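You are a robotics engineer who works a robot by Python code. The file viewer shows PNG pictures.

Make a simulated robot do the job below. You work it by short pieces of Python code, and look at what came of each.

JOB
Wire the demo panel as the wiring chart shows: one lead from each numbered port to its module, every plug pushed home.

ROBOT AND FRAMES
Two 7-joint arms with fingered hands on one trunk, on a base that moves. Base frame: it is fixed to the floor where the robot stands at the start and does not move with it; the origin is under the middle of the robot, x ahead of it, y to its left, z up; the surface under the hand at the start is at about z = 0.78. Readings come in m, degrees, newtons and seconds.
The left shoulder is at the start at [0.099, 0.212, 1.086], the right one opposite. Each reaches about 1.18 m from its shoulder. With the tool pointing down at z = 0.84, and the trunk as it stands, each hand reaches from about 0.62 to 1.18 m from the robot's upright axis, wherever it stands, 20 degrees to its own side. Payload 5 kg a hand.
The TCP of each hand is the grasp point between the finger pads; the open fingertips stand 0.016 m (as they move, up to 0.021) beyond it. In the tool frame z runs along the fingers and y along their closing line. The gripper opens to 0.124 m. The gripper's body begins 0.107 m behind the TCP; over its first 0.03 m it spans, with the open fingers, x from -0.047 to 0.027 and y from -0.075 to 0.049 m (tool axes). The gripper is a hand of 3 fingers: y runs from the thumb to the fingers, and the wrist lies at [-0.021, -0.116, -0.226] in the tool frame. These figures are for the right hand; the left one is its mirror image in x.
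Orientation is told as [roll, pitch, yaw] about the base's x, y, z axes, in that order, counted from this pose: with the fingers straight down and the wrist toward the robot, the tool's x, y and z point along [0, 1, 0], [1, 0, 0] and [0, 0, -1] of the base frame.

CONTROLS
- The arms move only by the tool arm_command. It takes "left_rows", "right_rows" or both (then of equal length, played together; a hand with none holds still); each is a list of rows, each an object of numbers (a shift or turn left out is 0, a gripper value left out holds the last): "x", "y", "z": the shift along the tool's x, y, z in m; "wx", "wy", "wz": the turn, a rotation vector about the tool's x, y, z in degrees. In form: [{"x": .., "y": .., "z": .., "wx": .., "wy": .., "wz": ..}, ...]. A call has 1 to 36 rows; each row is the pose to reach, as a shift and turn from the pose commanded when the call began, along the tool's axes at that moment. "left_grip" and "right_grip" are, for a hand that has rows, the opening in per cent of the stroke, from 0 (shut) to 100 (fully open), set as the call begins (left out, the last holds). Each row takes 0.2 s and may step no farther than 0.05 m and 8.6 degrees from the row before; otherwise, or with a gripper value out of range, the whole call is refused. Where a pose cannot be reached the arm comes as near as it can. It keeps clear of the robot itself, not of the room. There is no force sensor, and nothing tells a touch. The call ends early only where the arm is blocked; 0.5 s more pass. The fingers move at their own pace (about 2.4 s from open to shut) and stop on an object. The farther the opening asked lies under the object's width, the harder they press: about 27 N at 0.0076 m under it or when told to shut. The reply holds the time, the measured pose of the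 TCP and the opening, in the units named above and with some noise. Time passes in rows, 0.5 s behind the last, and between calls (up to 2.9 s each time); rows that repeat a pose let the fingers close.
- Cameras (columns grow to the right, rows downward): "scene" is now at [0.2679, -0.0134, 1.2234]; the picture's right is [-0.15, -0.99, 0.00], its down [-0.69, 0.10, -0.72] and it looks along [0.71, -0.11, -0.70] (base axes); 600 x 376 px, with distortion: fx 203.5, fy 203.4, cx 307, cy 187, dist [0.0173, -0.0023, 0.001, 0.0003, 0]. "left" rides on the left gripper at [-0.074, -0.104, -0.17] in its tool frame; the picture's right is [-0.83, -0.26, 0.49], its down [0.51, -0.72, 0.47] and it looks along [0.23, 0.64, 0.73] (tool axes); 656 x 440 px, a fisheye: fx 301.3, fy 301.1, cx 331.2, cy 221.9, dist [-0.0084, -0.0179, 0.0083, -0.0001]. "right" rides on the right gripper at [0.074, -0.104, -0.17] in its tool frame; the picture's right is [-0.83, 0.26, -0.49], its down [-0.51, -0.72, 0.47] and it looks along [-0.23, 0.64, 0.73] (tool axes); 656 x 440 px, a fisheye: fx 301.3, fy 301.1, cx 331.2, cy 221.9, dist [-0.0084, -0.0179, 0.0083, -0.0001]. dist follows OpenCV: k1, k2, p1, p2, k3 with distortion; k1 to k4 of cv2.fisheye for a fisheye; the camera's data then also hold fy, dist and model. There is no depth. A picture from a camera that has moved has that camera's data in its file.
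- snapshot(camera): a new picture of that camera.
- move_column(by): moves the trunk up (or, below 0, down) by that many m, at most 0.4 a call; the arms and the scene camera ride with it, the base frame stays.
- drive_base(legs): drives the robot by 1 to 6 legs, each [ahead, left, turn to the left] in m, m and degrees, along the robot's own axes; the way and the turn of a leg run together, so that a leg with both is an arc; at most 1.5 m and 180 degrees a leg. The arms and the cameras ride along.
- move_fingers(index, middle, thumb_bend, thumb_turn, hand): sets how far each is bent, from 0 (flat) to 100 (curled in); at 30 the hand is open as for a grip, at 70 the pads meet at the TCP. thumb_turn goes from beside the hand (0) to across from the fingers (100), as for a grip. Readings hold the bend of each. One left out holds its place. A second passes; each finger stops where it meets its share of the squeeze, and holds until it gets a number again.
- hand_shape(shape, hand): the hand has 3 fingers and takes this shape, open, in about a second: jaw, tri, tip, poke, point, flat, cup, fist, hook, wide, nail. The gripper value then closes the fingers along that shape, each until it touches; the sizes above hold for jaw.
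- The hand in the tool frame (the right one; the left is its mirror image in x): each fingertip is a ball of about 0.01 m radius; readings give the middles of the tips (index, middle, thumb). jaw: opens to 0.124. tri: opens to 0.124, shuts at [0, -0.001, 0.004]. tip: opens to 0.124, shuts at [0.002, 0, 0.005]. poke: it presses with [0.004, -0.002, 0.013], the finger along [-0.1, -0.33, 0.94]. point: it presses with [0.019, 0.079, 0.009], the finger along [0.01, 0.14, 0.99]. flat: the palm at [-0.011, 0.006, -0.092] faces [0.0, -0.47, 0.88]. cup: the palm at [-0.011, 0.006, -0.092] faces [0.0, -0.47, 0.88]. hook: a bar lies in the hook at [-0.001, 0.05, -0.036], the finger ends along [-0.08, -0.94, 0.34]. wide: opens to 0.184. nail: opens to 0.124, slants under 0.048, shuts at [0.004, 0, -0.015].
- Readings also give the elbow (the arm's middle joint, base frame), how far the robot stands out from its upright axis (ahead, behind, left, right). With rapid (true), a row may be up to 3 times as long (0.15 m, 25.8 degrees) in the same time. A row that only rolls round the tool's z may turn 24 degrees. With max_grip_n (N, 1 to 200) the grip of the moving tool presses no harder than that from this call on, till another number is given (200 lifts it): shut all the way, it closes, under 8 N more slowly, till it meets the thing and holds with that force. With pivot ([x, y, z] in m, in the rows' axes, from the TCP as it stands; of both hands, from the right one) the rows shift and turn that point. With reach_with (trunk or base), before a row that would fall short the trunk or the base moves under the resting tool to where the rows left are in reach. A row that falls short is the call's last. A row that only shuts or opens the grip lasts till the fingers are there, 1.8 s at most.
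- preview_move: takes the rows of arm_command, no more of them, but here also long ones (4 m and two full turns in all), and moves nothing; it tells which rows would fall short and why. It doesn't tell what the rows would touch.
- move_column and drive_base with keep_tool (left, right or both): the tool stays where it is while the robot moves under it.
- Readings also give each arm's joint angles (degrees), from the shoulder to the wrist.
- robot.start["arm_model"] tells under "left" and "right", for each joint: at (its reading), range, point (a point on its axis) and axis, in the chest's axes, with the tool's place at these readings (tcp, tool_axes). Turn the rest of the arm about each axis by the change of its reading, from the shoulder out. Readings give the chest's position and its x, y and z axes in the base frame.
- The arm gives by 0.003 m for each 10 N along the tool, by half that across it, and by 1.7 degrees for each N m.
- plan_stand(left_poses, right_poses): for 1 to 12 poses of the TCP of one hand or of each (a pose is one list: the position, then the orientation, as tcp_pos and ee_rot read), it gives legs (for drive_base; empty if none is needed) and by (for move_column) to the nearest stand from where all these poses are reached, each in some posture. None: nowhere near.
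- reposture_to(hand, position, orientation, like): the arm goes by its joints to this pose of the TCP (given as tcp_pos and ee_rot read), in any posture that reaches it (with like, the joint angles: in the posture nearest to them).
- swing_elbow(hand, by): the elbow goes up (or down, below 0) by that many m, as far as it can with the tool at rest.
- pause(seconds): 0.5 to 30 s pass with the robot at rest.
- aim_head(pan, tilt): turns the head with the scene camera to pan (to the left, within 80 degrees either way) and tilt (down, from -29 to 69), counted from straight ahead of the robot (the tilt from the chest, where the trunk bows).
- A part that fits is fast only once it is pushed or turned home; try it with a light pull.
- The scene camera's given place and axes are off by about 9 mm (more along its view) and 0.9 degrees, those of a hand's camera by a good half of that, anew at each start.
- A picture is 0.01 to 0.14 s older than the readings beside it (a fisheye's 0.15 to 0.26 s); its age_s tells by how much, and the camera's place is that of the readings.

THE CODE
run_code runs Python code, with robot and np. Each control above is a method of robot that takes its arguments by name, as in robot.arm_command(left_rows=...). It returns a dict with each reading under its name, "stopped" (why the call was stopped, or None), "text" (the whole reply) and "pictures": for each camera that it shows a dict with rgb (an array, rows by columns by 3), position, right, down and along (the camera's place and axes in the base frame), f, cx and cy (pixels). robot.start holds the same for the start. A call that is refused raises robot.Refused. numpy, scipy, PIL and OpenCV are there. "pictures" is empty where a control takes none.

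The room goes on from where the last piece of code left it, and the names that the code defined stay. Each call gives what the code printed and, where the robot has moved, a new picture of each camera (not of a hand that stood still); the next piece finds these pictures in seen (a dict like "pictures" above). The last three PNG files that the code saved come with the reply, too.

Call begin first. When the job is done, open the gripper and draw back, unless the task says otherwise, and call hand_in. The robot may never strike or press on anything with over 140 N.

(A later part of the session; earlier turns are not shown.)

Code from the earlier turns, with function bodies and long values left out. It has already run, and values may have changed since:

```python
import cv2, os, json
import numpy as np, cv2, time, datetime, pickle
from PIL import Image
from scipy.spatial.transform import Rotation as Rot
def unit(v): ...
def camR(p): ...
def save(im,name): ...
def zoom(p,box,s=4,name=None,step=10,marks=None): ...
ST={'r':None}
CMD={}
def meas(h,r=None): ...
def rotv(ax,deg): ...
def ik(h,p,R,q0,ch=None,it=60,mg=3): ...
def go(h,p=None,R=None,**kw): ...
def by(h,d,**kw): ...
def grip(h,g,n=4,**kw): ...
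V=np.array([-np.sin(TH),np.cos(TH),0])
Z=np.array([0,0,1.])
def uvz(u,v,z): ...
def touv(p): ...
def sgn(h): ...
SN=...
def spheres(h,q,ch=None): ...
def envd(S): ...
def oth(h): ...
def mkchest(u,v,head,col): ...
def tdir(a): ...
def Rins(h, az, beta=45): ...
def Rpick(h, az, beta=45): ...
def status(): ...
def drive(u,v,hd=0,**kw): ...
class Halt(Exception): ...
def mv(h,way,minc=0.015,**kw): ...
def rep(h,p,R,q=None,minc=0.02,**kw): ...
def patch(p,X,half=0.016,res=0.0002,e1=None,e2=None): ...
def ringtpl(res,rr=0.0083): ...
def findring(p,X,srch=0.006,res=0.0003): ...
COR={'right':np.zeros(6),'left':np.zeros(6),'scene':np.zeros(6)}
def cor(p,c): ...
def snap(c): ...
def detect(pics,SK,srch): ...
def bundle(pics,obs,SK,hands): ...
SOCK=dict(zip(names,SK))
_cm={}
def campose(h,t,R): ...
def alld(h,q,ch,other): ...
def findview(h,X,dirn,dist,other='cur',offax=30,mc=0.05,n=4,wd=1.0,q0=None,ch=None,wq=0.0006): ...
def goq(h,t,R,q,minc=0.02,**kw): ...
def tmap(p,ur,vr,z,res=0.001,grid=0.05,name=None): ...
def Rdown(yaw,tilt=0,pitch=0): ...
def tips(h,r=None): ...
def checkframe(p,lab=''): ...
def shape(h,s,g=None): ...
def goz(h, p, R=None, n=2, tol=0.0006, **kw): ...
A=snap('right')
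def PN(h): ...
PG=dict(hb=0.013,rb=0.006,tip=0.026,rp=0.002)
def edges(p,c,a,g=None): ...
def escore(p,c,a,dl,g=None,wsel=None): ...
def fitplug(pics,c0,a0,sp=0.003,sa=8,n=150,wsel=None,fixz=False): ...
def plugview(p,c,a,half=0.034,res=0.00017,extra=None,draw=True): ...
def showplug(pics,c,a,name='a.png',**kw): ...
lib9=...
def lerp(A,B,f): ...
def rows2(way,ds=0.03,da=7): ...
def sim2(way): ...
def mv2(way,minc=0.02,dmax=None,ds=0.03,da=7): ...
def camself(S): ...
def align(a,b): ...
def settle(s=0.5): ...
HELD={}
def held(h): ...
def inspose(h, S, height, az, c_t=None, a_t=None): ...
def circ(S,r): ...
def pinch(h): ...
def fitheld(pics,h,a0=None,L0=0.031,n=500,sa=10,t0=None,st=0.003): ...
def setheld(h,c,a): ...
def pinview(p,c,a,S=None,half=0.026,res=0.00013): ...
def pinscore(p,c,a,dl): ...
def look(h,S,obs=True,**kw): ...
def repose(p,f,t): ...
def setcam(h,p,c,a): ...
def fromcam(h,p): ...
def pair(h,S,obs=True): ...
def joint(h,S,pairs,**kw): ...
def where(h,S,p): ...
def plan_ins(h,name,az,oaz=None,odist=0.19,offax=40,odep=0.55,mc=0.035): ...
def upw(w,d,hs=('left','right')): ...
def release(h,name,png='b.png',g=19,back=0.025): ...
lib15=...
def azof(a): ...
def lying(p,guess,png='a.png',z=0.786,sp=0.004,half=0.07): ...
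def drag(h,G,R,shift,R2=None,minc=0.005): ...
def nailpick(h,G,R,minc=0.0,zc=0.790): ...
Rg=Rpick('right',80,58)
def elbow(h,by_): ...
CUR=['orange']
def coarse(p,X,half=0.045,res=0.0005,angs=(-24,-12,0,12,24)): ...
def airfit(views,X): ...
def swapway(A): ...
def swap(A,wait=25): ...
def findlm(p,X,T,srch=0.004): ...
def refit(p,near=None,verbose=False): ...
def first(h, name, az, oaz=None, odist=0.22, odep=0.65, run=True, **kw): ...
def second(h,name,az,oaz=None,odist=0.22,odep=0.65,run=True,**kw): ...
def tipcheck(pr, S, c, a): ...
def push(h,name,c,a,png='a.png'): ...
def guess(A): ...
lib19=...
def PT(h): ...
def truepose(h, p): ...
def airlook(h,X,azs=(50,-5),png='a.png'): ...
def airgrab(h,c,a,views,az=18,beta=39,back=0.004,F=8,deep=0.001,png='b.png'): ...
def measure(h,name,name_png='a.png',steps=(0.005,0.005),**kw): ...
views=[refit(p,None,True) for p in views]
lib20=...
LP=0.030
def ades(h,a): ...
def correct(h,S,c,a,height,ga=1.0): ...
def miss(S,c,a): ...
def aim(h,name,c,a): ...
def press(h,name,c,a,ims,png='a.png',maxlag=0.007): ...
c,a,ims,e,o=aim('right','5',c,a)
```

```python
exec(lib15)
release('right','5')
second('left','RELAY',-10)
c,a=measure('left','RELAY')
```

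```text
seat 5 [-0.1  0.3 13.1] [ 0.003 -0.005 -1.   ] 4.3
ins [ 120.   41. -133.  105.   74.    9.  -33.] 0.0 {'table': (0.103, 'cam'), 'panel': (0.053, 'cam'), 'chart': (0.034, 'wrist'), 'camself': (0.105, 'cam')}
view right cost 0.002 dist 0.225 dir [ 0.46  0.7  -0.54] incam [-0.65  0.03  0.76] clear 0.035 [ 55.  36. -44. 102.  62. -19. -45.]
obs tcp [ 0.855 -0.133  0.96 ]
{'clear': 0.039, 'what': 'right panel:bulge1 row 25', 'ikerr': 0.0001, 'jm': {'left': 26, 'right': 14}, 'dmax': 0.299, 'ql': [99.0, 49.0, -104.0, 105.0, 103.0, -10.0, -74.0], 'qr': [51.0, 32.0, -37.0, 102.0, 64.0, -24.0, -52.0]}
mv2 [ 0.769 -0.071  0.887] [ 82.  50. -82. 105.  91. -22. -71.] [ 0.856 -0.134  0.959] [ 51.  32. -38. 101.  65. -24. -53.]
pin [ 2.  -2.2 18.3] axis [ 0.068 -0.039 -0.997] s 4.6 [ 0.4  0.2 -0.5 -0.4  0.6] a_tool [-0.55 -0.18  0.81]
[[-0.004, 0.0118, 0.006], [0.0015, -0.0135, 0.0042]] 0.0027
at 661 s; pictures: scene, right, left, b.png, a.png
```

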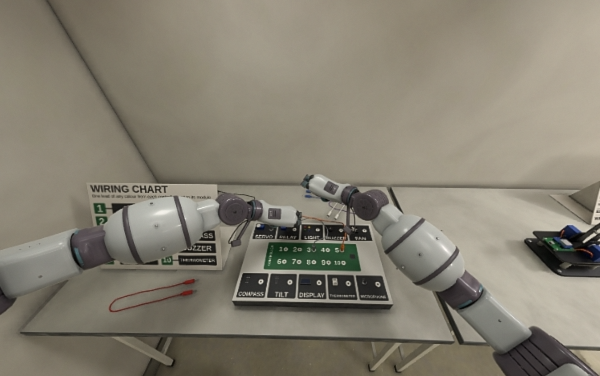

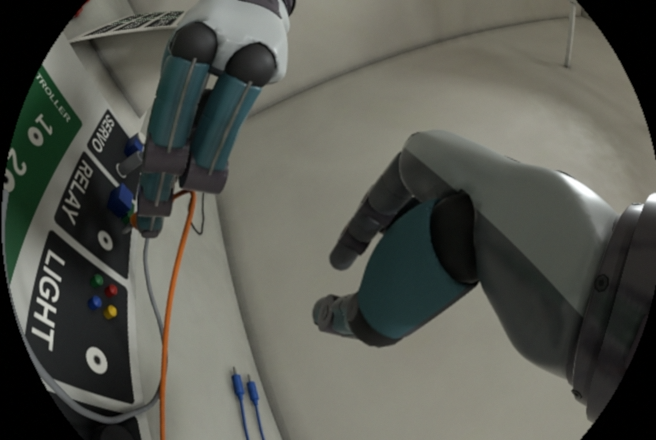

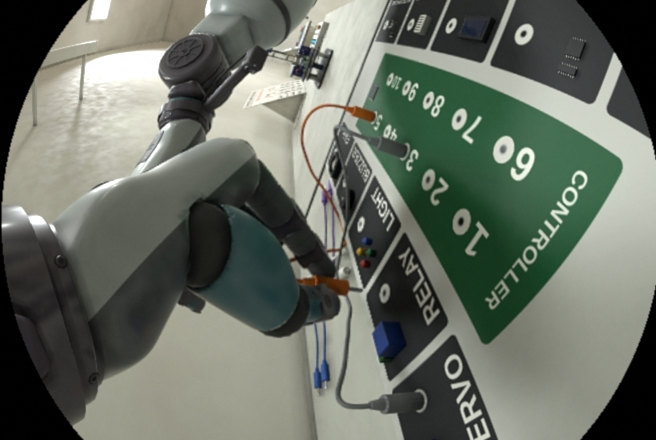

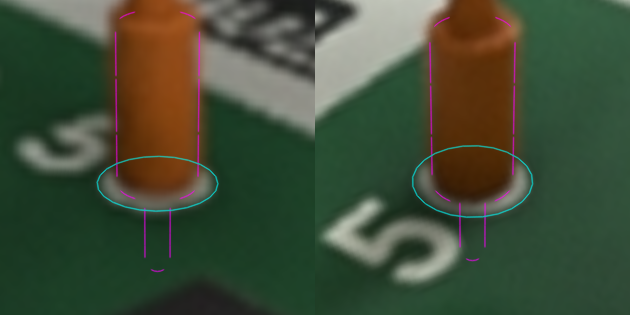

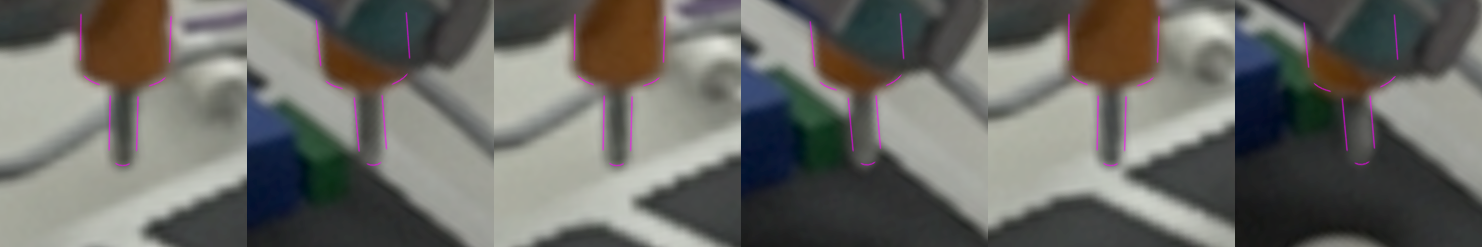

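```python
status()
push('left','RELAY',c,a)
```

```text
left [ 0.768 -0.074  0.875] [ 80.8  49.3 -81.8 104.1  90.9 -21.3 -71.6] {'panel': (0.085, 'cam'), 'chart': (0.046, 'wrist'), 'camself': (0.082, 'cam'), 'other': (0.077, 'palm')}
right [ 0.856 -0.134  0.959] [ 51.4  32.1 -37.4 101.5  65.3 -23.7 -52.8] {'table': (0.116, 'bulge1'), 'panel': (0.04, 'bulge1'), 'camself': (0.081, 'cam'), 'other': (0.077, 'palm')}
tip [-0.1 -0.   1.1] seen [(0.1, 0.52), (0.2, 0.18)] fix [-0.   0.2] axis [-0. -0. -1.]
[([-0.0, 0.0, -3.5], 0.4), ([-1.6, -0.8, -8.0], 1.0), ([-1.1, -0.6, -9.1], 4.8), ([-0.9, -0.4, -10.5], 7.4), ([-1.8, -0.3, -12.3], 8.6), ([-2.0, -0.3, -13.5], 9.4), ([-2.1, -0.2, -14.4], 10.5)] 0.0018
at 674 s; pictures: scene, left, a.png
```

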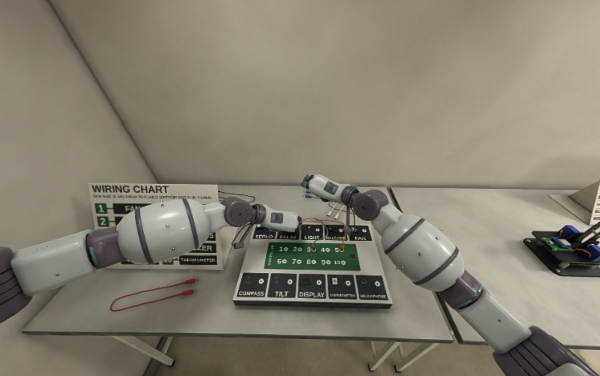

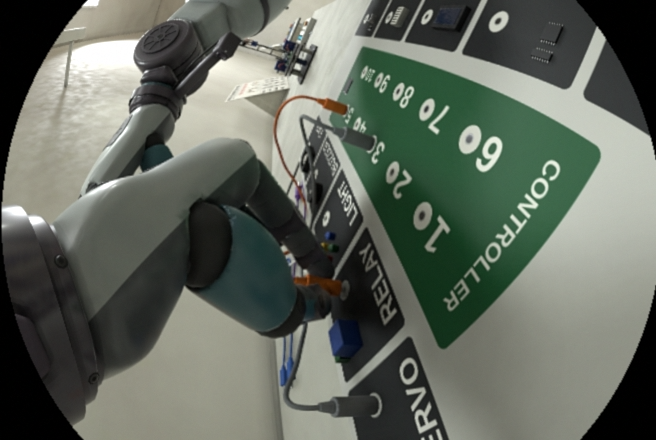

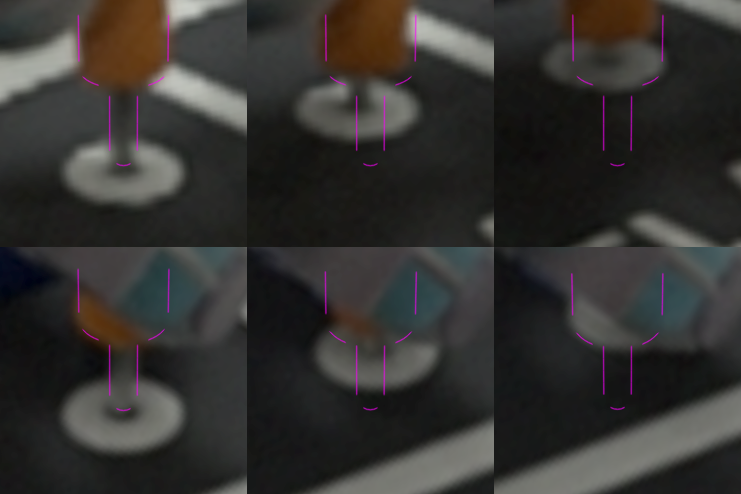

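```python
S=SOCK['RELAY']; print(ST['r']['left_fingertips'][::2],(touv(tips('left')[[0,2]]-S)*1000).round(1))
pr=pair('left',S); i1=[zoom(pr[0],(280,240,400,370),4),zoom(pr[1],(60,140,180,270),4)]
by('left',[0,0,0.0095],hold=1,quiet=True)
print(ST['r']['left_fingertips'][::2],(touv(tips('left')[[0,2]]-S)*1000).round(1),(meas('left')[0]-CMD['left'][0])*1000)
pr=pair('left',S); i1+=[zoom(pr[0],(280,240,400,370),4)]
save(np.hstack(i1),'a.png')
```

```text
[[-0.0027, 0.0109, 0.0058], [0.0071, -0.0109, 0.0021]] [[ -3.5 -12.3  19.2]
 [  6.    9.5  23.7]]
[[-0.0027, 0.0109, 0.0058], [0.0058, -0.012, 0.002]] [[ -3.4 -12.6  20.5]
 [  5.1  10.3  24.1]] [-0.32880756 -0.46289842  1.53811871]
at 676 s; pictures: scene, a.png
```

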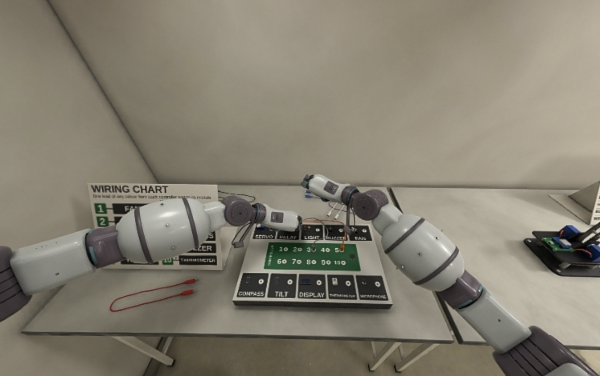

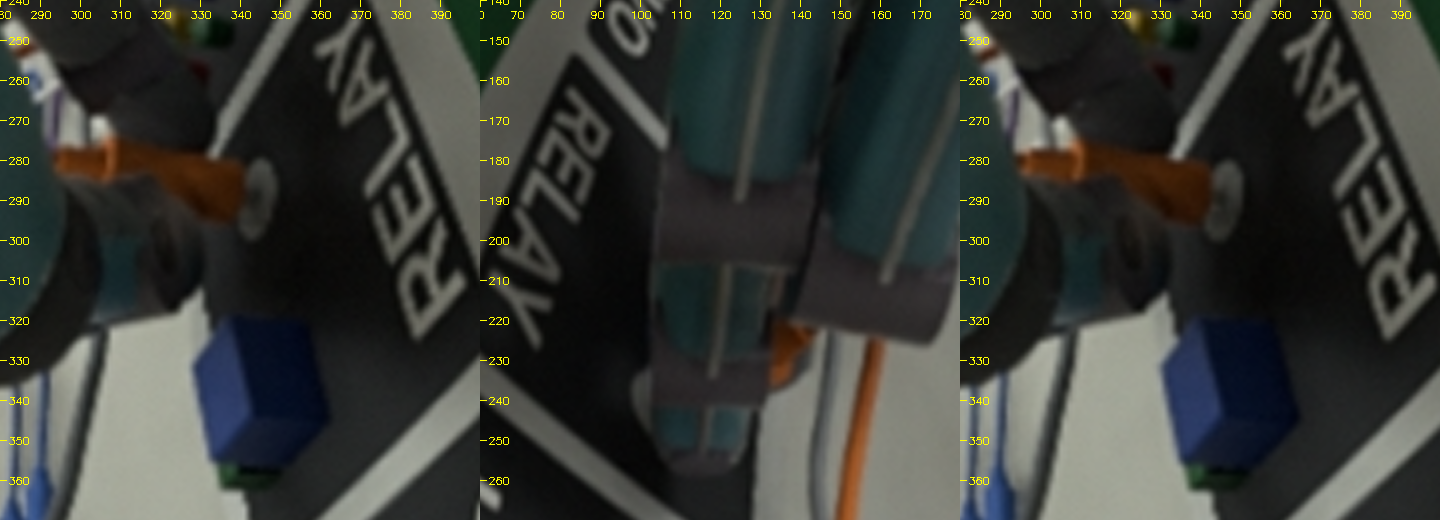

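```python
def repush(h,name,hgt,png='a.png',roll=0):
    S=SOCK[name]; grip(h,16,n=3,quiet=True,max_grip_n=200)
    if roll: go(h,None,CMD[h][1]@rotv([0,0,1],roll),quiet=True)
    for k in range(3):
        settle(); p=refit(snap(h),S); t,R=truepose(h,p); e=S+hgt*Z-(t+R@PT(h))
        if np.linalg.norm(e)<0.0007: break
        by(h,e,hold=1,ds=0.004,quiet=True)
    ims=[plugview(p,S+0.012*Z,-Z,0.024,0.00016,extra=[circ(S,0.0085)])]
    grip(h,0,n=5,quiet=True); print('regrip',(touv(e)*1000).round(1),ST['r'][h+'_fingertips'][::2],(touv(tips(h)[[0,2]]-S)*1000).round(1).tolist())
    z0=truepose(h,refit(snap(h),S))[0][2]; tot=0; log=[]
    for dz in (0.004,0.003,0.003,0.002,0.002,0.002):
        by(h,[0,0,-dz],ds=0.002,hold=1,quiet=True); tot+=dz; settle(); p=refit(snap(h),S); t,R=truepose(h,p); lag=t[2]-(z0-tot)
        log.append(((touv(t+R@PT(h)-S)*1000).round(1).tolist(),round(float(lag)*1000,1),ST['r'][h+'_fingertips'][2][0]))
        if lag>0.0075: break
    print(log); ST['lag']=lag
    ims.append(plugview(p,S+0.012*Z,-Z,0.024,0.00016,extra=[circ(S,0.0085)])); save(np.hstack(ims),png)
repush('left','RELAY',0.0205)
```

```text
regrip [0.5 0.1 0.5] [[-0.0032, 0.0118, 0.0049], [0.0002, -0.0146, 0.003]] [[-3.6, -12.5, 22.3], [2.2, 13.5, 21.1]]
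[([-0.4, 1.1, 18.9], 3.4, 0.0002), ([-0.6, 1.0, 18.3], 5.9, 0.0007), ([-0.8, 1.2, 15.5], 6.0, 0.0007), ([-0.7, 1.3, 15.5], 8.0, 0.0007)]
at 687 s; pictures: scene, left, a.png
```

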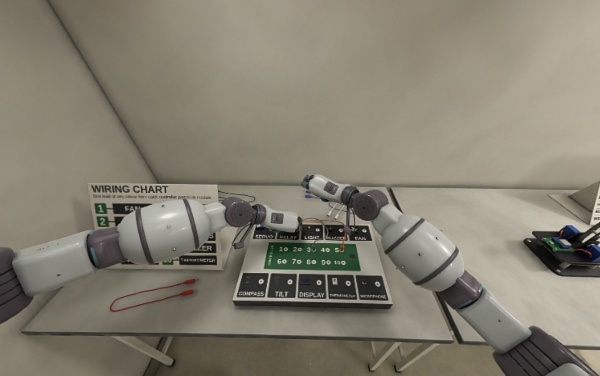

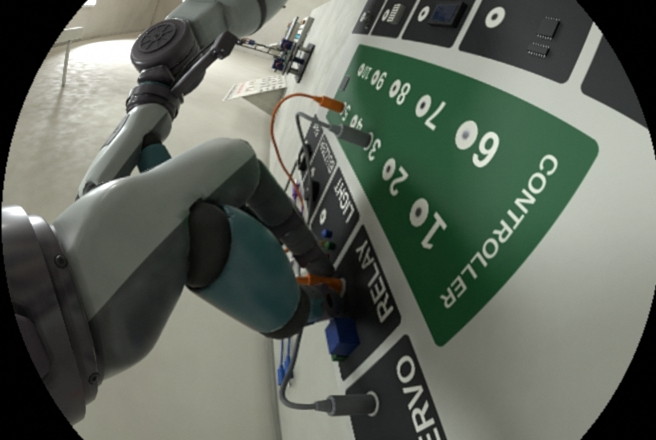

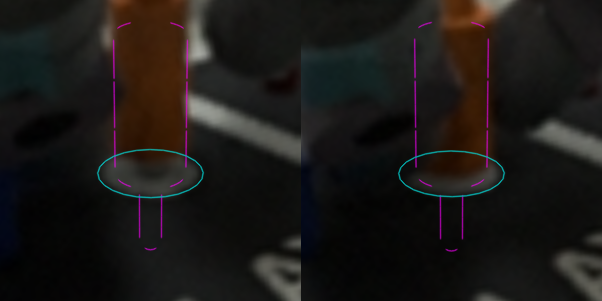

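```python
release('left','RELAY')
def overview(png='a.png'):
    mv2([dict(right=(CMD['right'][0]+uvz(-0.03,-0.04,0.14),CMD['right'][1]),left=(CMD['left'][0]+uvz(-0.05,0.0,0.12),CMD['left'][1])),
     dict(left=(uvz(0.6,0.03,1.2),Rins('left',-15,45)),right=(uvz(0.72,-0.25,1.1),Rins('right',10,30)))],minc=0.012)
    settle(); tmap(refit(snap('right')),(0.45,1.0),(-0.5,0.25),0.82,0.001,grid=0,name=png)
overview()
```

```text
seat RELAY [ 0.3 -0.7 10.1] [-0.005 -0.058 -0.998] 4.3
mv2 [0.601 0.03  1.197] [105.  75. -70. 138.  98. -44. -58.] [ 0.72 -0.25  1.1 ] [ 73.  49. -39. 117.  86. -72. -56.]
at 696 s; pictures: scene, right, left, b.png, a.png
```

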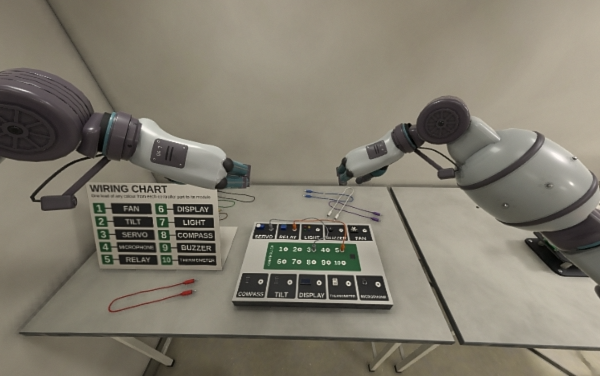

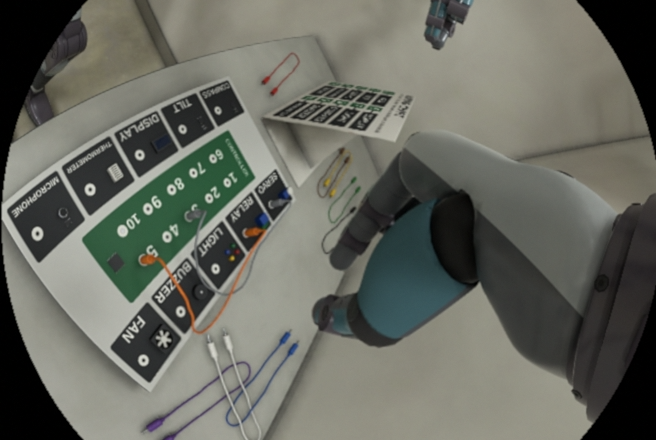

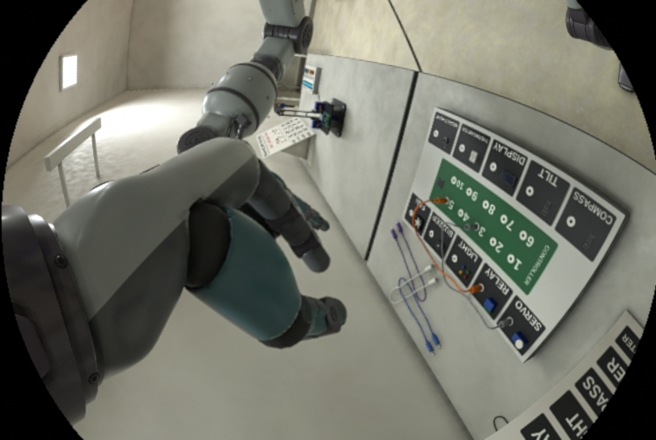

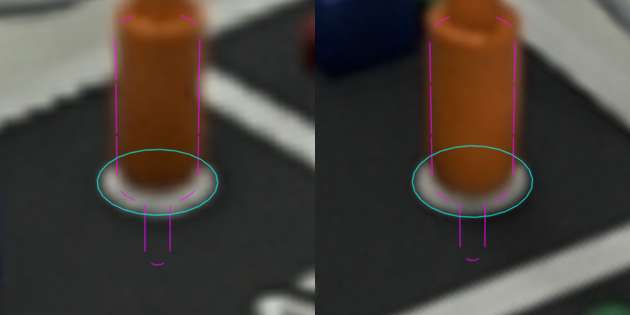

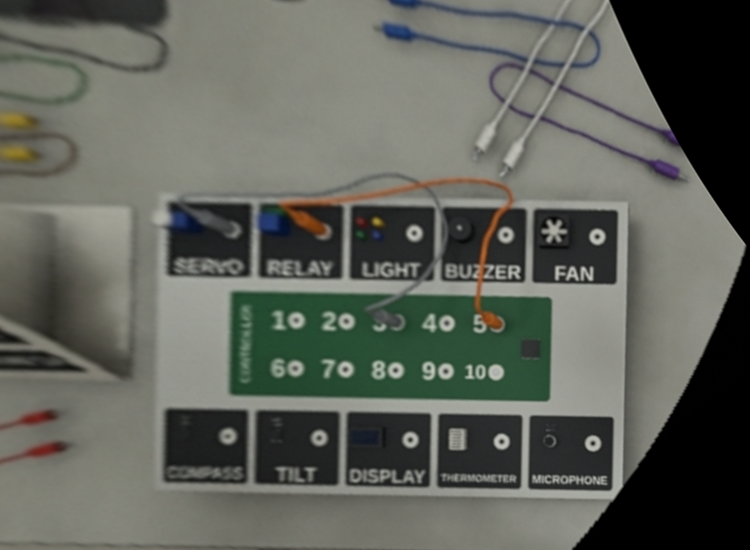

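```python
exec(lib9); 
T=dict(black=(1.009,0.347,78),green=(0.987,0.437,87),yellow=(0.907,0.286,90),brown=(0.884,0.455,90))
t0=time.time()
def bestq(h,p,R,ch,seeds=((88,5,-85,60,25,-55,105),(100,10,-110,60,40,-45,120),(110,30,-120,70,60,-40,100))):
    out=[]
    for s in seeds:
        q,e=ik(h,p,R,np.array(s,float),ch,it=30,mg=6)
        if e<1e-3:
            d=envd(spheres(h,q,ch)); k=min(('chart','bwall','lwall'),key=lambda k:d[k].min()); out.append((round(float(min(d[k].min(),d['panel'][:9].min())),3),k+':'+SN[d[k].argmin()],round(float(d['panel'][:9].min()),2)))
    return max(out) if out else None
for bs in ((0.05,-0.118,0,0.21),(0.15,-0.118,0,0.15),(0.15,-0.05,15,0.15),(0.2,-0.1,25,0.15)):
    ch=mkchest(*bs); print(bs)
    for n,(u,v,az) in T.items():
        print('  ',n,[(b,daz,bestq('right',uvz(u,v,0.795),Rpick('right',az+daz,b),ch)) for b,daz in ((45,0),(45,20),(60,0),(60,20))])
print(time.time()-t0)
```

```text
(0.05, -0.118, 0, 0.21)
   black [(45, 0, None), (45, 20, None), (60, 0, None), (60, 20, None)]
   green [(45, 0, None), (45, 20, None), (60, 0, None), (60, 20, None)]
   yellow [(45, 0, (0.002, 'chart:wrist', 0.02)), (45, 20, None), (60, 0, (-0.03, 'chart:wrist', 0.08)), (60, 20, None)]
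   brown [(45, 0, None), (45, 20, None), (60, 0, None), (60, 20, None)]
(0.15, -0.118, 0, 0.15)
   black [(45, 0, (0.025, 'chart:bulge2', 0.03)), (45, 20, (0.046, 'chart:bulge2', 0.05)), (60, 0, None), (60, 20, None)]
   green [(45, 0, None), (45, 20, None), (60, 0, None), (60, 20, None)]
   yellow [(45, 0, (0.002, 'chart:wrist', 0.02)), (45, 20, (0.02, 'chart:cam', 0.02)), (60, 0, (-0.03, 'chart:wrist', 0.08)), (60, 20, (0.025, 'chart:wrist', 0.06))]
   brown [(45, 0, None), (45, 20, None), (60, 0, None), (60, 20, None)]
(0.15, -0.05, 15, 0.15)
   black [(45, 0, (0.035, 'chart:wrist', 0.04)), (45, 20, (0.058, 'bwall:idx', 0.06)), (60, 0, (0.011, 'chart:bulge2', 0.03)), (60, 20, (0.049, 'chart:bulge2', 0.09))]
   green [(45, 0, (-0.002, 'chart:bulge2', 0.0)), (45, 20, (0.032, 'chart:bulge2', 0.03)), (60, 0, (-0.031, 'chart:bulge2', 0.05)), (60, 20, (0.003, 'chart:bulge2', 0.06))]
   yellow [(45, 0, (0.002, 'chart:wrist', 0.02)), (45, 20, (0.02, 'chart:cam', 0.02)), (60, 0, (-0.03, 'chart:wrist', 0.08)), (60, 20, (0.025, 'chart:wrist', 0.06))]
   brown [(45, 0, (-0.052, 'chart:wrist', 0.05)), (45, 20, (0.002, 'chart:bulge2', 0.01)), (60, 0, (-0.073, 'chart:bulge2', 0.11)), (60, 20, (-0.043, 'chart:bulge2', 0.04))]
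(0.2, -0.1, 25, 0.15)
   black [(45, 0, (0.035, 'chart:wrist', 0.05)), (45, 20, (0.071, 'bwall:idx', 0.07)), (60, 0, (0.031, 'chart:bulge2', 0.04)), (60, 20, (0.072, 'chart:wrist', 0.11))]
   green [(45, 0, (0.013, 'chart:bulge2', 0.06)), (45, 20, (0.06, 'chart:bulge2', 0.08)), (60, 0, (-0.006, 'chart:bulge2', 0.05)), (60, 20, (0.031, 'chart:bulge2', 0.06))]
   yellow [(45, 0, (0.002, 'chart:wrist', 0.02)), (45, 20, (0.02, 'chart:cam', 0.02)), (60, 0, (-0.03, 'chart:wrist', 0.08)), (60, 20, (0.025, 'chart:wrist', 0.06))]
   brown [(45, 0, (-0.052, 'chart:wrist', 0.05)), (45, 20, (0.011, 'chart:bulge2', 0.05)), (60, 0, (-0.061, 'chart:bulge2', 0.04)), (60, 20, (-0.022, 'chart:bulge2', 0.04))]
2.585779905319214
at 696 s; pictures: none, as the robot has not moved
```

```python
T=dict(black=(0.985,0.157,90),green=(0.952,0.24,90),brown=(0.87,0.245,90),yellow=(0.907,0.286,90))
for bs in ((0.05,-0.118,0,0.21),(0.12,-0.118,0,0.21),(0.14,-0.118,8,0.21)):
    ch=mkchest(*bs); print(bs)
    for n,(u,v,az) in T.items():
        print('  ',n,[(b,daz,bestq('right',uvz(u,v,0.797),Rpick('right',az+daz,b),ch)) for b,daz in ((52,0),(52,15),(52,30),(62,30))])
status(); print(ST['r']['stands out'])
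```

```text
(0.05, -0.118, 0, 0.21)
   black [(52, 0, (0.039, 'bwall:idx', 0.04)), (52, 15, None), (52, 30, None), (62, 30, None)]
   green [(52, 0, (0.028, 'chart:wrist', 0.03)), (52, 15, None), (52, 30, None), (62, 30, None)]
   brown [(52, 0, (-0.011, 'chart:cam', 0.02)), (52, 15, (0.003, 'chart:cam', 0.02)), (52, 30, (0.026, 'chart:cam', 0.03)), (62, 30, (0.005, 'chart:cam', 0.05))]
   yellow [(52, 0, (-0.009, 'chart:wrist', 0.05)), (52, 15, None), (52, 30, None), (62, 30, None)]
(0.12, -0.118, 0, 0.21)
   black [(52, 0, (0.039, 'bwall:idx', 0.04)), (52, 15, (0.071, 'bwall:idx', 0.07)), (52, 30, (0.082, 'bwall:palm', 0.09)), (62, 30, (0.082, 'bwall:palm', 0.08))]
   green [(52, 0, (0.028, 'chart:wrist', 0.03)), (52, 15, (0.047, 'chart:cam', 0.05)), (52, 30, (0.082, 'chart:cam', 0.08)), (62, 30, (0.075, 'chart:cam', 0.09))]
   brown [(52, 0, (-0.011, 'chart:cam', 0.02)), (52, 15, (0.003, 'chart:cam', 0.02)), (52, 30, (0.026, 'chart:cam', 0.03)), (62, 30, (0.005, 'chart:cam', 0.05))]
   yellow [(52, 0, (-0.009, 'chart:wrist', 0.05)), (52, 15, (0.034, 'chart:cam', 0.04)), (52, 30, (0.054, 'chart:cam', 0.06)), (62, 30, (0.037, 'chart:cam', 0.08))]
(0.14, -0.118, 8, 0.21)
   black [(52, 0, (0.039, 'bwall:idx', 0.04)), (52, 15, (0.071, 'bwall:idx', 0.07)), (52, 30, (0.082, 'bwall:palm', 0.11)), (62, 30, (0.089, 'bwall:palm', 0.11))]
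   green [(52, 0, (0.028, 'chart:wrist', 0.03)), (52, 15, (0.047, 'chart:cam', 0.05)), (52, 30, (0.084, 'chart:cam', 0.08)), (62, 30, (0.075, 'chart:cam', 0.08))]
   brown [(52, 0, (-0.011, 'chart:cam', 0.02)), (52, 15, (0.003, 'chart:cam', 0.02)), (52, 30, (0.026, 'chart:cam', 0.03)), (62, 30, (0.005, 'chart:cam', 0.05))]
   yellow [(52, 0, (-0.009, 'chart:wrist', 0.05)), (52, 15, (0.034, 'chart:cam', 0.04)), (52, 30, (0.054, 'chart:cam', 0.06)), (62, 30, (0.037, 'chart:cam', 0.08))]
left [0.6   0.03  1.197] [104.6  75.4 -69.9 137.7  97.6 -44.2 -57.5] {'lwall': (0.091, 'elbow'), 'camself': (0.061, 'cam')}
right [ 0.72 -0.25  1.1 ] [ 73.1  49.3 -39.  117.   85.8 -72.2 -56.5] {'camself': (0.031, 'cam')}
[0.693, 0.26, 0.748, 0.656]
at 696 s; pictures: none, as the robot has not moved
```

```python
mv('left',(uvz(0.53,0.0,1.28),Rins('left',-15,55)),quiet=True); elbow('left',-0.15)
drive(0.125,-0.118,0)
shape('right','tip',5)
Rg=Rpick('right',105,58)
mv('right',[(uvz(0.88,-0.05,1.05),Rdown(30)),(uvz(0.95,0.10,0.92),Rg)],quiet=True); elbow('right',0.15); settle(); status()
A=snap('right'); checkframe(A)
tmap(A,(0.80,1.1),(0.0,0.56),0.783,0.0005,0.02,'a.png')
```

```text
Traceback (most recent call last):
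  File "code80", line 2, in <module>
    mv('left',(uvz(0.53,0.0,1.28),Rins('left',-15,55)),quiet=True); elbow('left',-0.15)
    ~~^^^^^^^^^^^^^^^^^^^^^^^^^^^^^^^^^^^^^^^^^^^^^^^^^^^^^^^^^^^^
Halt: {'clear': 0.06, 'what': 'camself:cam', 'ikerr': np.float64(0.0303), 'jm': 1, 'q': array([112.,  76., -64., 143., 101., -46., -53.])}
at 696 s; pictures: none, as the robot has not moved
```

```python
mv('left',(uvz(0.6,0.0,1.28),Rins('left',-15,55)),quiet=True); elbow('left',-0.2)
drive(0.125,-0.118,0)
shape('right','tip',5)
Rg=Rpick('right',105,58)
mv('right',[(uvz(0.88,-0.05,1.05),Rdown(30)),(uvz(0.95,0.10,0.92),Rg)],quiet=True); elbow('right',0.15); settle(); status()
A=snap('right'); checkframe(A)
tmap(A,(0.80,1.1),(0.0,0.56),0.783,0.0005,0.02,'a.png')
```

```text
elbow [0.364 0.453 1.11 ] [ 69.3  49.7 -16.  139.8  84.1 -73.8 -52.2] [ 1.5  1.3 -0.7]
base [ 0.127 -0.116  0.3  ]
elbow [ 0.62  -0.425  1.131] [ 89.6  15.6 -80.5  75.9  59.1 -41.4  59.4] [1.3 0.6 0.6]
left [0.676 0.003 1.278] [ 69.3  49.8 -16.2 139.8  83.9 -73.7 -52.1] {'camself': (0.032, 'cam')}
right [0.952 0.099 0.92 ] [ 89.6  15.6 -80.4  75.9  59.2 -41.5  59.3] {'camself': (0.115, 'cam')}
at 709 s; pictures: scene, right, left, a.png
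```

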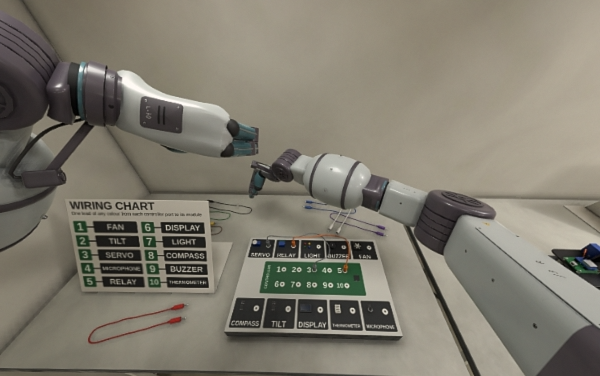

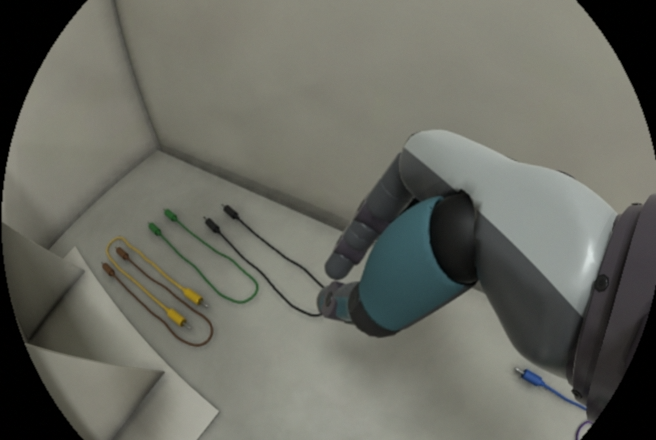

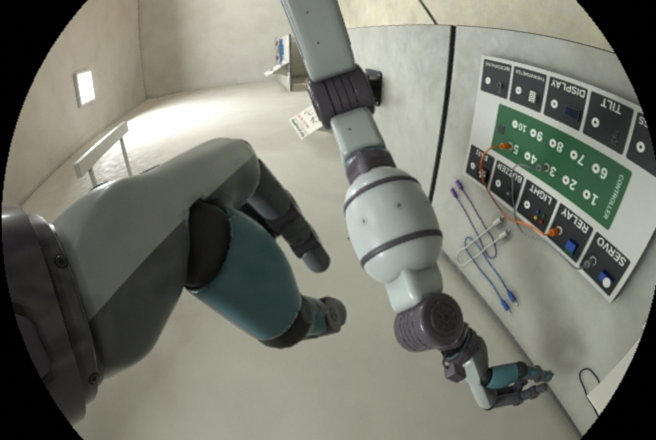

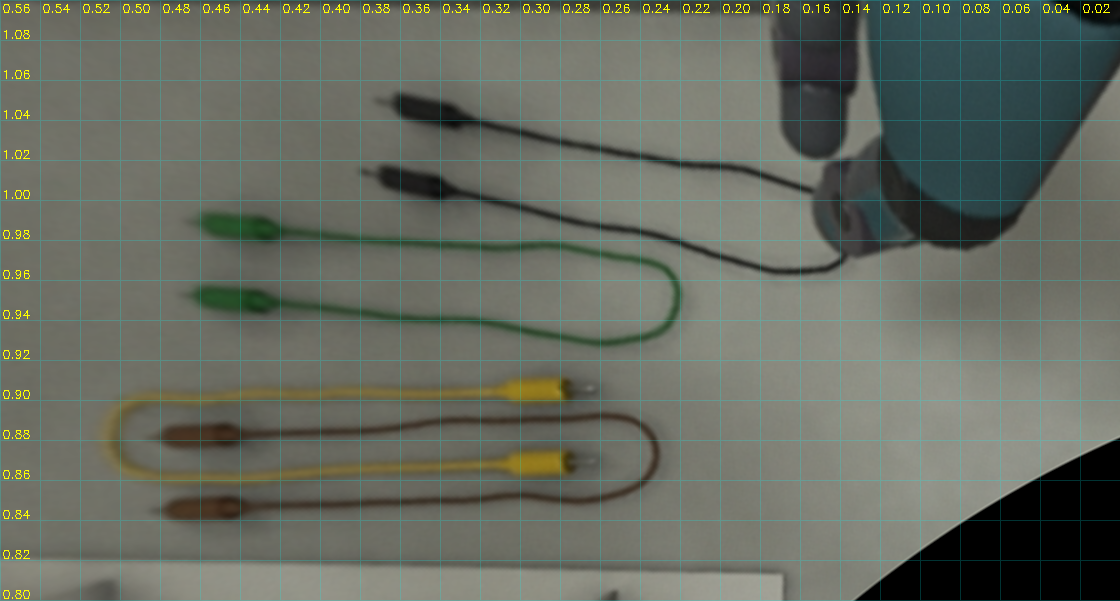

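```python
def hook(h,pts,Rs,z=0.7955,minc=0.005):
    shape(h,'tip',0)
    def tp(uv,R,zz): p=uvz(uv[0],uv[1],0)-R@np.array([-0.003*sgn(h),0,0.015]); p[2]=zz; return p
    mv(h,(tp(pts[0],Rs[0],z+0.03),Rs[0]),hold=1,quiet=True,minc=minc)
    mv(h,(tp(pts[0],Rs[0],z+0.005),Rs[0]),ds=0.01,hold=1,quiet=True,minc=minc); im=zoom(snap(h),(250,210,410,350),3,step=0)
    go(h,tp(pts[0],Rs[0],z),ds=0.003,hold=1,quiet=True); print('z',meas(h)[0][2])
    for uv,R in zip(pts[1:],Rs[1:]):
        mv(h,(tp(uv,R,z),R),ds=0.008,da=2,quiet=True,minc=minc); print('z',meas(h)[0][2],touv(pinch(h)).round(3))
    by(h,0.003*Z+0.004*V*sgn(h),quiet=True); by(h,0.05*Z,ds=0.012,quiet=True)
    return im
R1=Rpick('right',100,60); R2=Rpick('right',95,66)
im=hook('right',[(0.985,0.162),(0.965,0.08),(0.935,-0.01),(0.925,-0.10)],[R1,R1,R2,R2])
save(im,'b.png')
mv('right',(uvz(0.94,0.02,0.90),Rpick('right',80,62)),quiet=True); settle()
A=snap('right'); tmap(A,(0.82,1.08),(-0.15,0.3),0.786,0.0006,0.02,'a.png')
```

```text
z 0.7992
z 0.7986 [0.966 0.077 0.796]
z 0.7992 [ 0.934 -0.012  0.796]
z 0.7982 [ 0.925 -0.1    0.795]
at 732 s; pictures: scene, right, b.png, a.png
```

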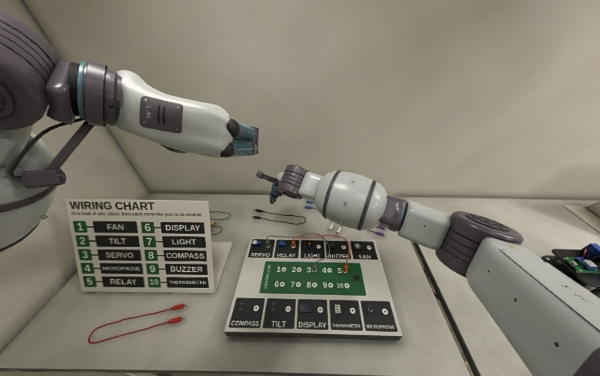

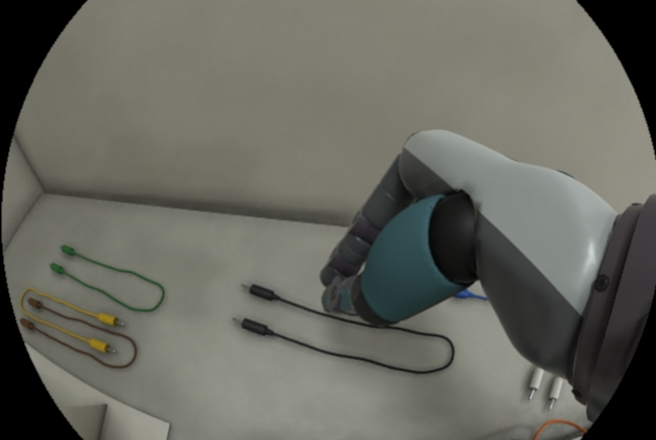

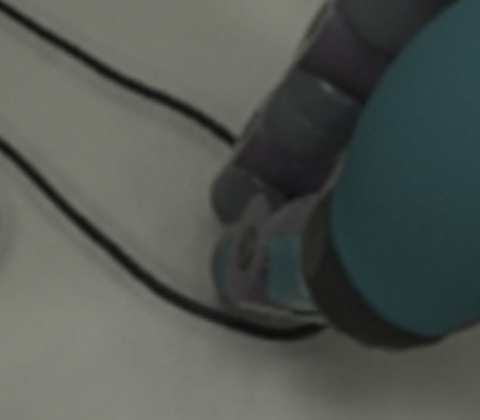

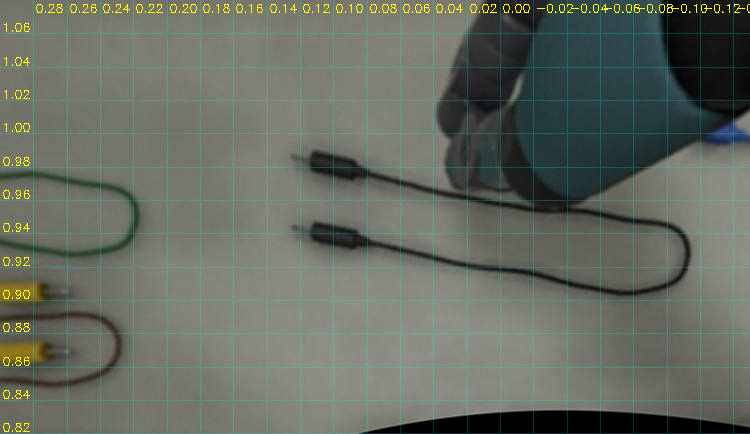

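```python
CUR[0]='black'
def sep_pick(h,gs,gp,shift,daz=0,beta=65,hov=0.06):
    # gs: plug to slide aside, gp: plug to pick; each (u,v,az)
    A=snap(h); (Gs,azs),(Gp,azp)=lying(A,[gs,gp],png='b.png',sp=0.003)
    drag(h,Gs,Rpick(h,azs+daz,60),shift)
    mv(h,(Gp+0.09*Z-hov*tdir(azp),Rpick(h,azp+daz,beta)),quiet=True,minc=0.005); settle()
    g=touv(Gp); (Gp2,azp),=lying(snap(h),[(g[0],g[1],azp)],png='a.png',sp=0.002,half=0.06)
    assert np.linalg.norm(Gp2-Gp)<0.012
    nailpick(h,Gp2,Rpick(h,azp+daz,beta))
    save(np.hstack([np.array(Image.open('a.png')),cv2.resize(zoom(snap(h),(280,220,400,320),3,step=0),(600,np.array(Image.open('a.png')).shape[0]))])[::1,::1],'a.png')
    os.remove('b.png')
sep_pick('right',(0.939,0.10,78),(0.981,0.10,77),uvz(-0.036,0.004,0))
```

```text
plug [0.9388 0.0996 0.786 ] 78.4 6.7
plug [0.9808 0.1002 0.786 ] 77.6 6.8
drag w 0.0096 z 0.7999
plug [0.9812 0.0994 0.786 ] 77.5 6.6
tips [[1.0045, 0.0961, 0.7904], [0.9619, 0.1023, 0.7917]]
pick w 0.0062 0.0059 [[0.0062, 0.0113, -0.0136], [0.0032, -0.0159, -0.0167]]
at 759 s; pictures: scene, right, a.png
```

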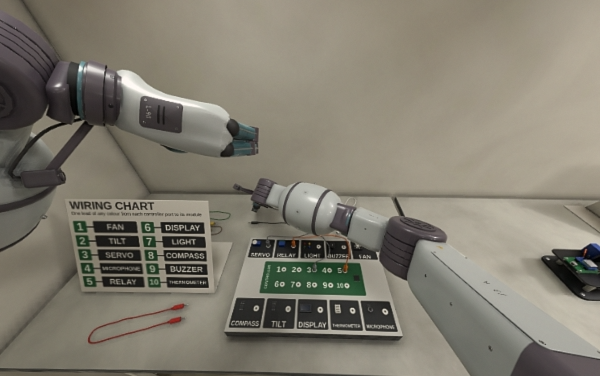

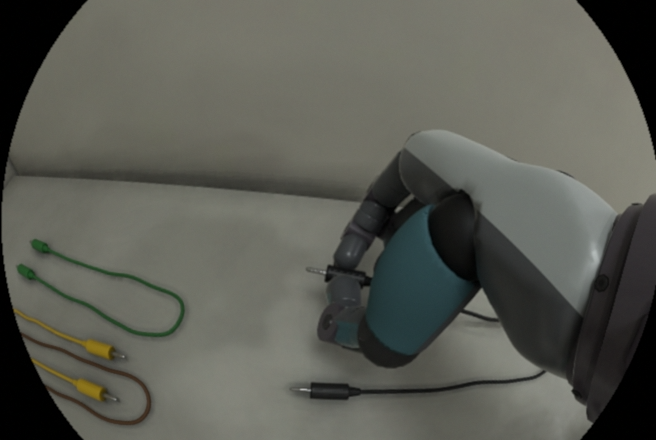

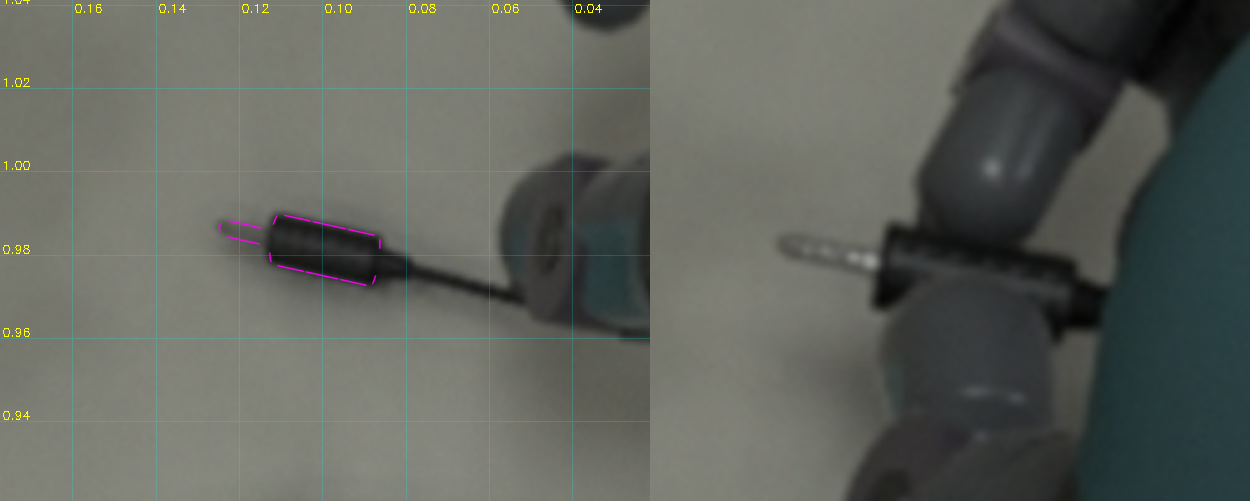

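```python
def hang(A,over,top=1.45,back=None,wait=25):
    B=oth(A); s=sgn(A); m=lambda v: -0.14+s*(v+0.14); Rh=Rpick(A,50*s,15)
    mv(A,(uvz(over[0]+0.02,over[1],1.02),Rpick(A,62*s,52)),ds=0.02,quiet=True,minc=0.01)
    if back is not None: drive(back,-0.116,0,keep_tool=A)
    mv(B,(uvz(0.56,m(0.04),1.10),Rins(B,-30*s,45)),quiet=True); shape(B,'tip',35)
    mv(A,[(uvz(over[0],over[1],1.20),Rpick(A,58*s,35)),(uvz(over[0],over[1],1.40),Rh)],ds=0.02,quiet=True); settle(1.0)
    p=uvz(0.73,m(-0.10),top); mv(A,(p,Rh),ds=np.linalg.norm(p-CMD[A][0])/19.99,quiet=True); settle(wait)
    return pinch(A)+uvz(-0.008,-0.017*s,-0.456)
X=hang('right',(0.90,0.06),back=0.0)
c,a,views=airlook('left',X)
```

```text
base [-0.001 -0.112  0.   ]
hang [ 0.711  -0.1254  1.004 ] [-0.036  0.033 -0.999] 7.69 coarse [2.5, 2.5] [array([-0.2,  0.1]), array([0.2, 0. ])] moved [-2.  1.  2.]
at 809 s; pictures: scene, right, left, a.png
```

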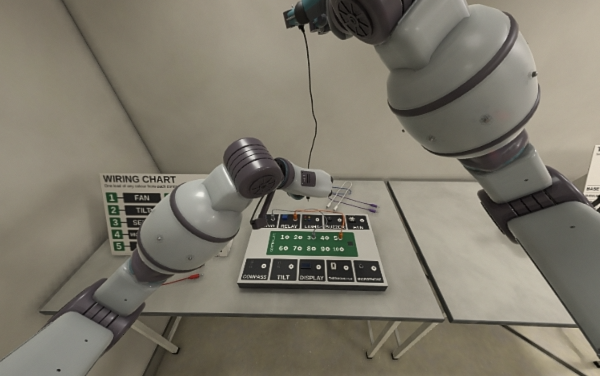

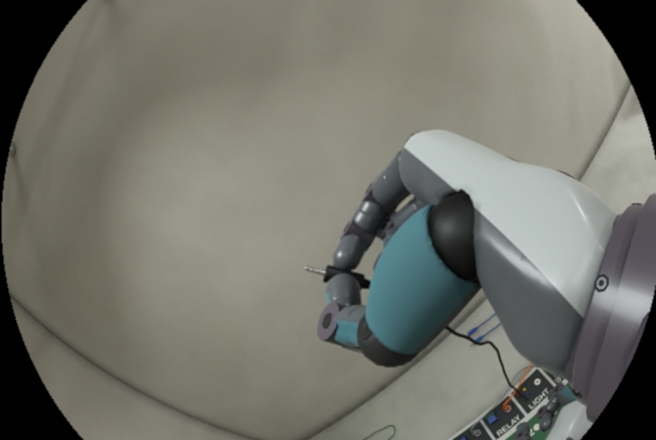

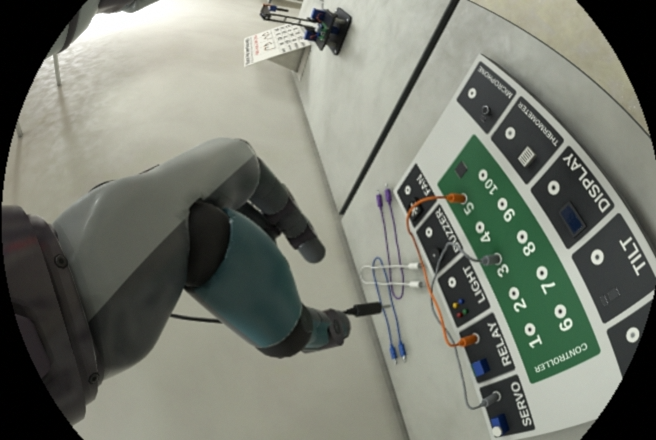

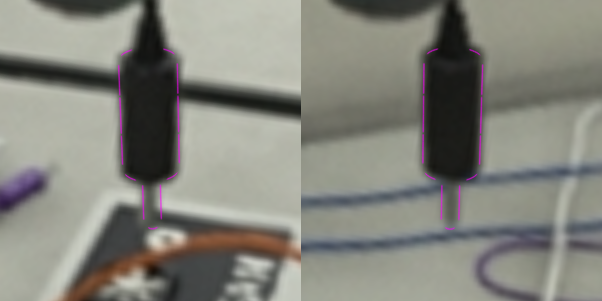

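```python
airgrab('left',c,a,views,F=14)
X=swap('right')
c,a,views=airlook('right',X)
```

```text
grab left refit [-0.4 -0.   0.5] err [0.6 0.  0.1] 0.0041 [[-0.0029, 0.0096, 0.0057], [0.001, -0.016, 0.0041]]
mv2 [ 0.739 -0.112  1.409] [  99.   20.  -29.   76.  119. -100. -113.] [ 0.729 -0.14   1.01 ] [  61.   34.  -34.  102.   93.  -66. -110.]
widths 0.0031 0.0027
guess [ 0.728 -0.127  1.011] [ 0.695 -0.111  1.027] 1.9
hang [ 0.6952 -0.1104  1.0282] [-0.279  0.054 -0.959] 7.63 coarse [2.4, 2.4] [array([0.1, 0.1]), array([-0.1,  0. ])] moved [-0.  1.  2.]
at 872 s; pictures: scene, right, left, b.png, a.png
```

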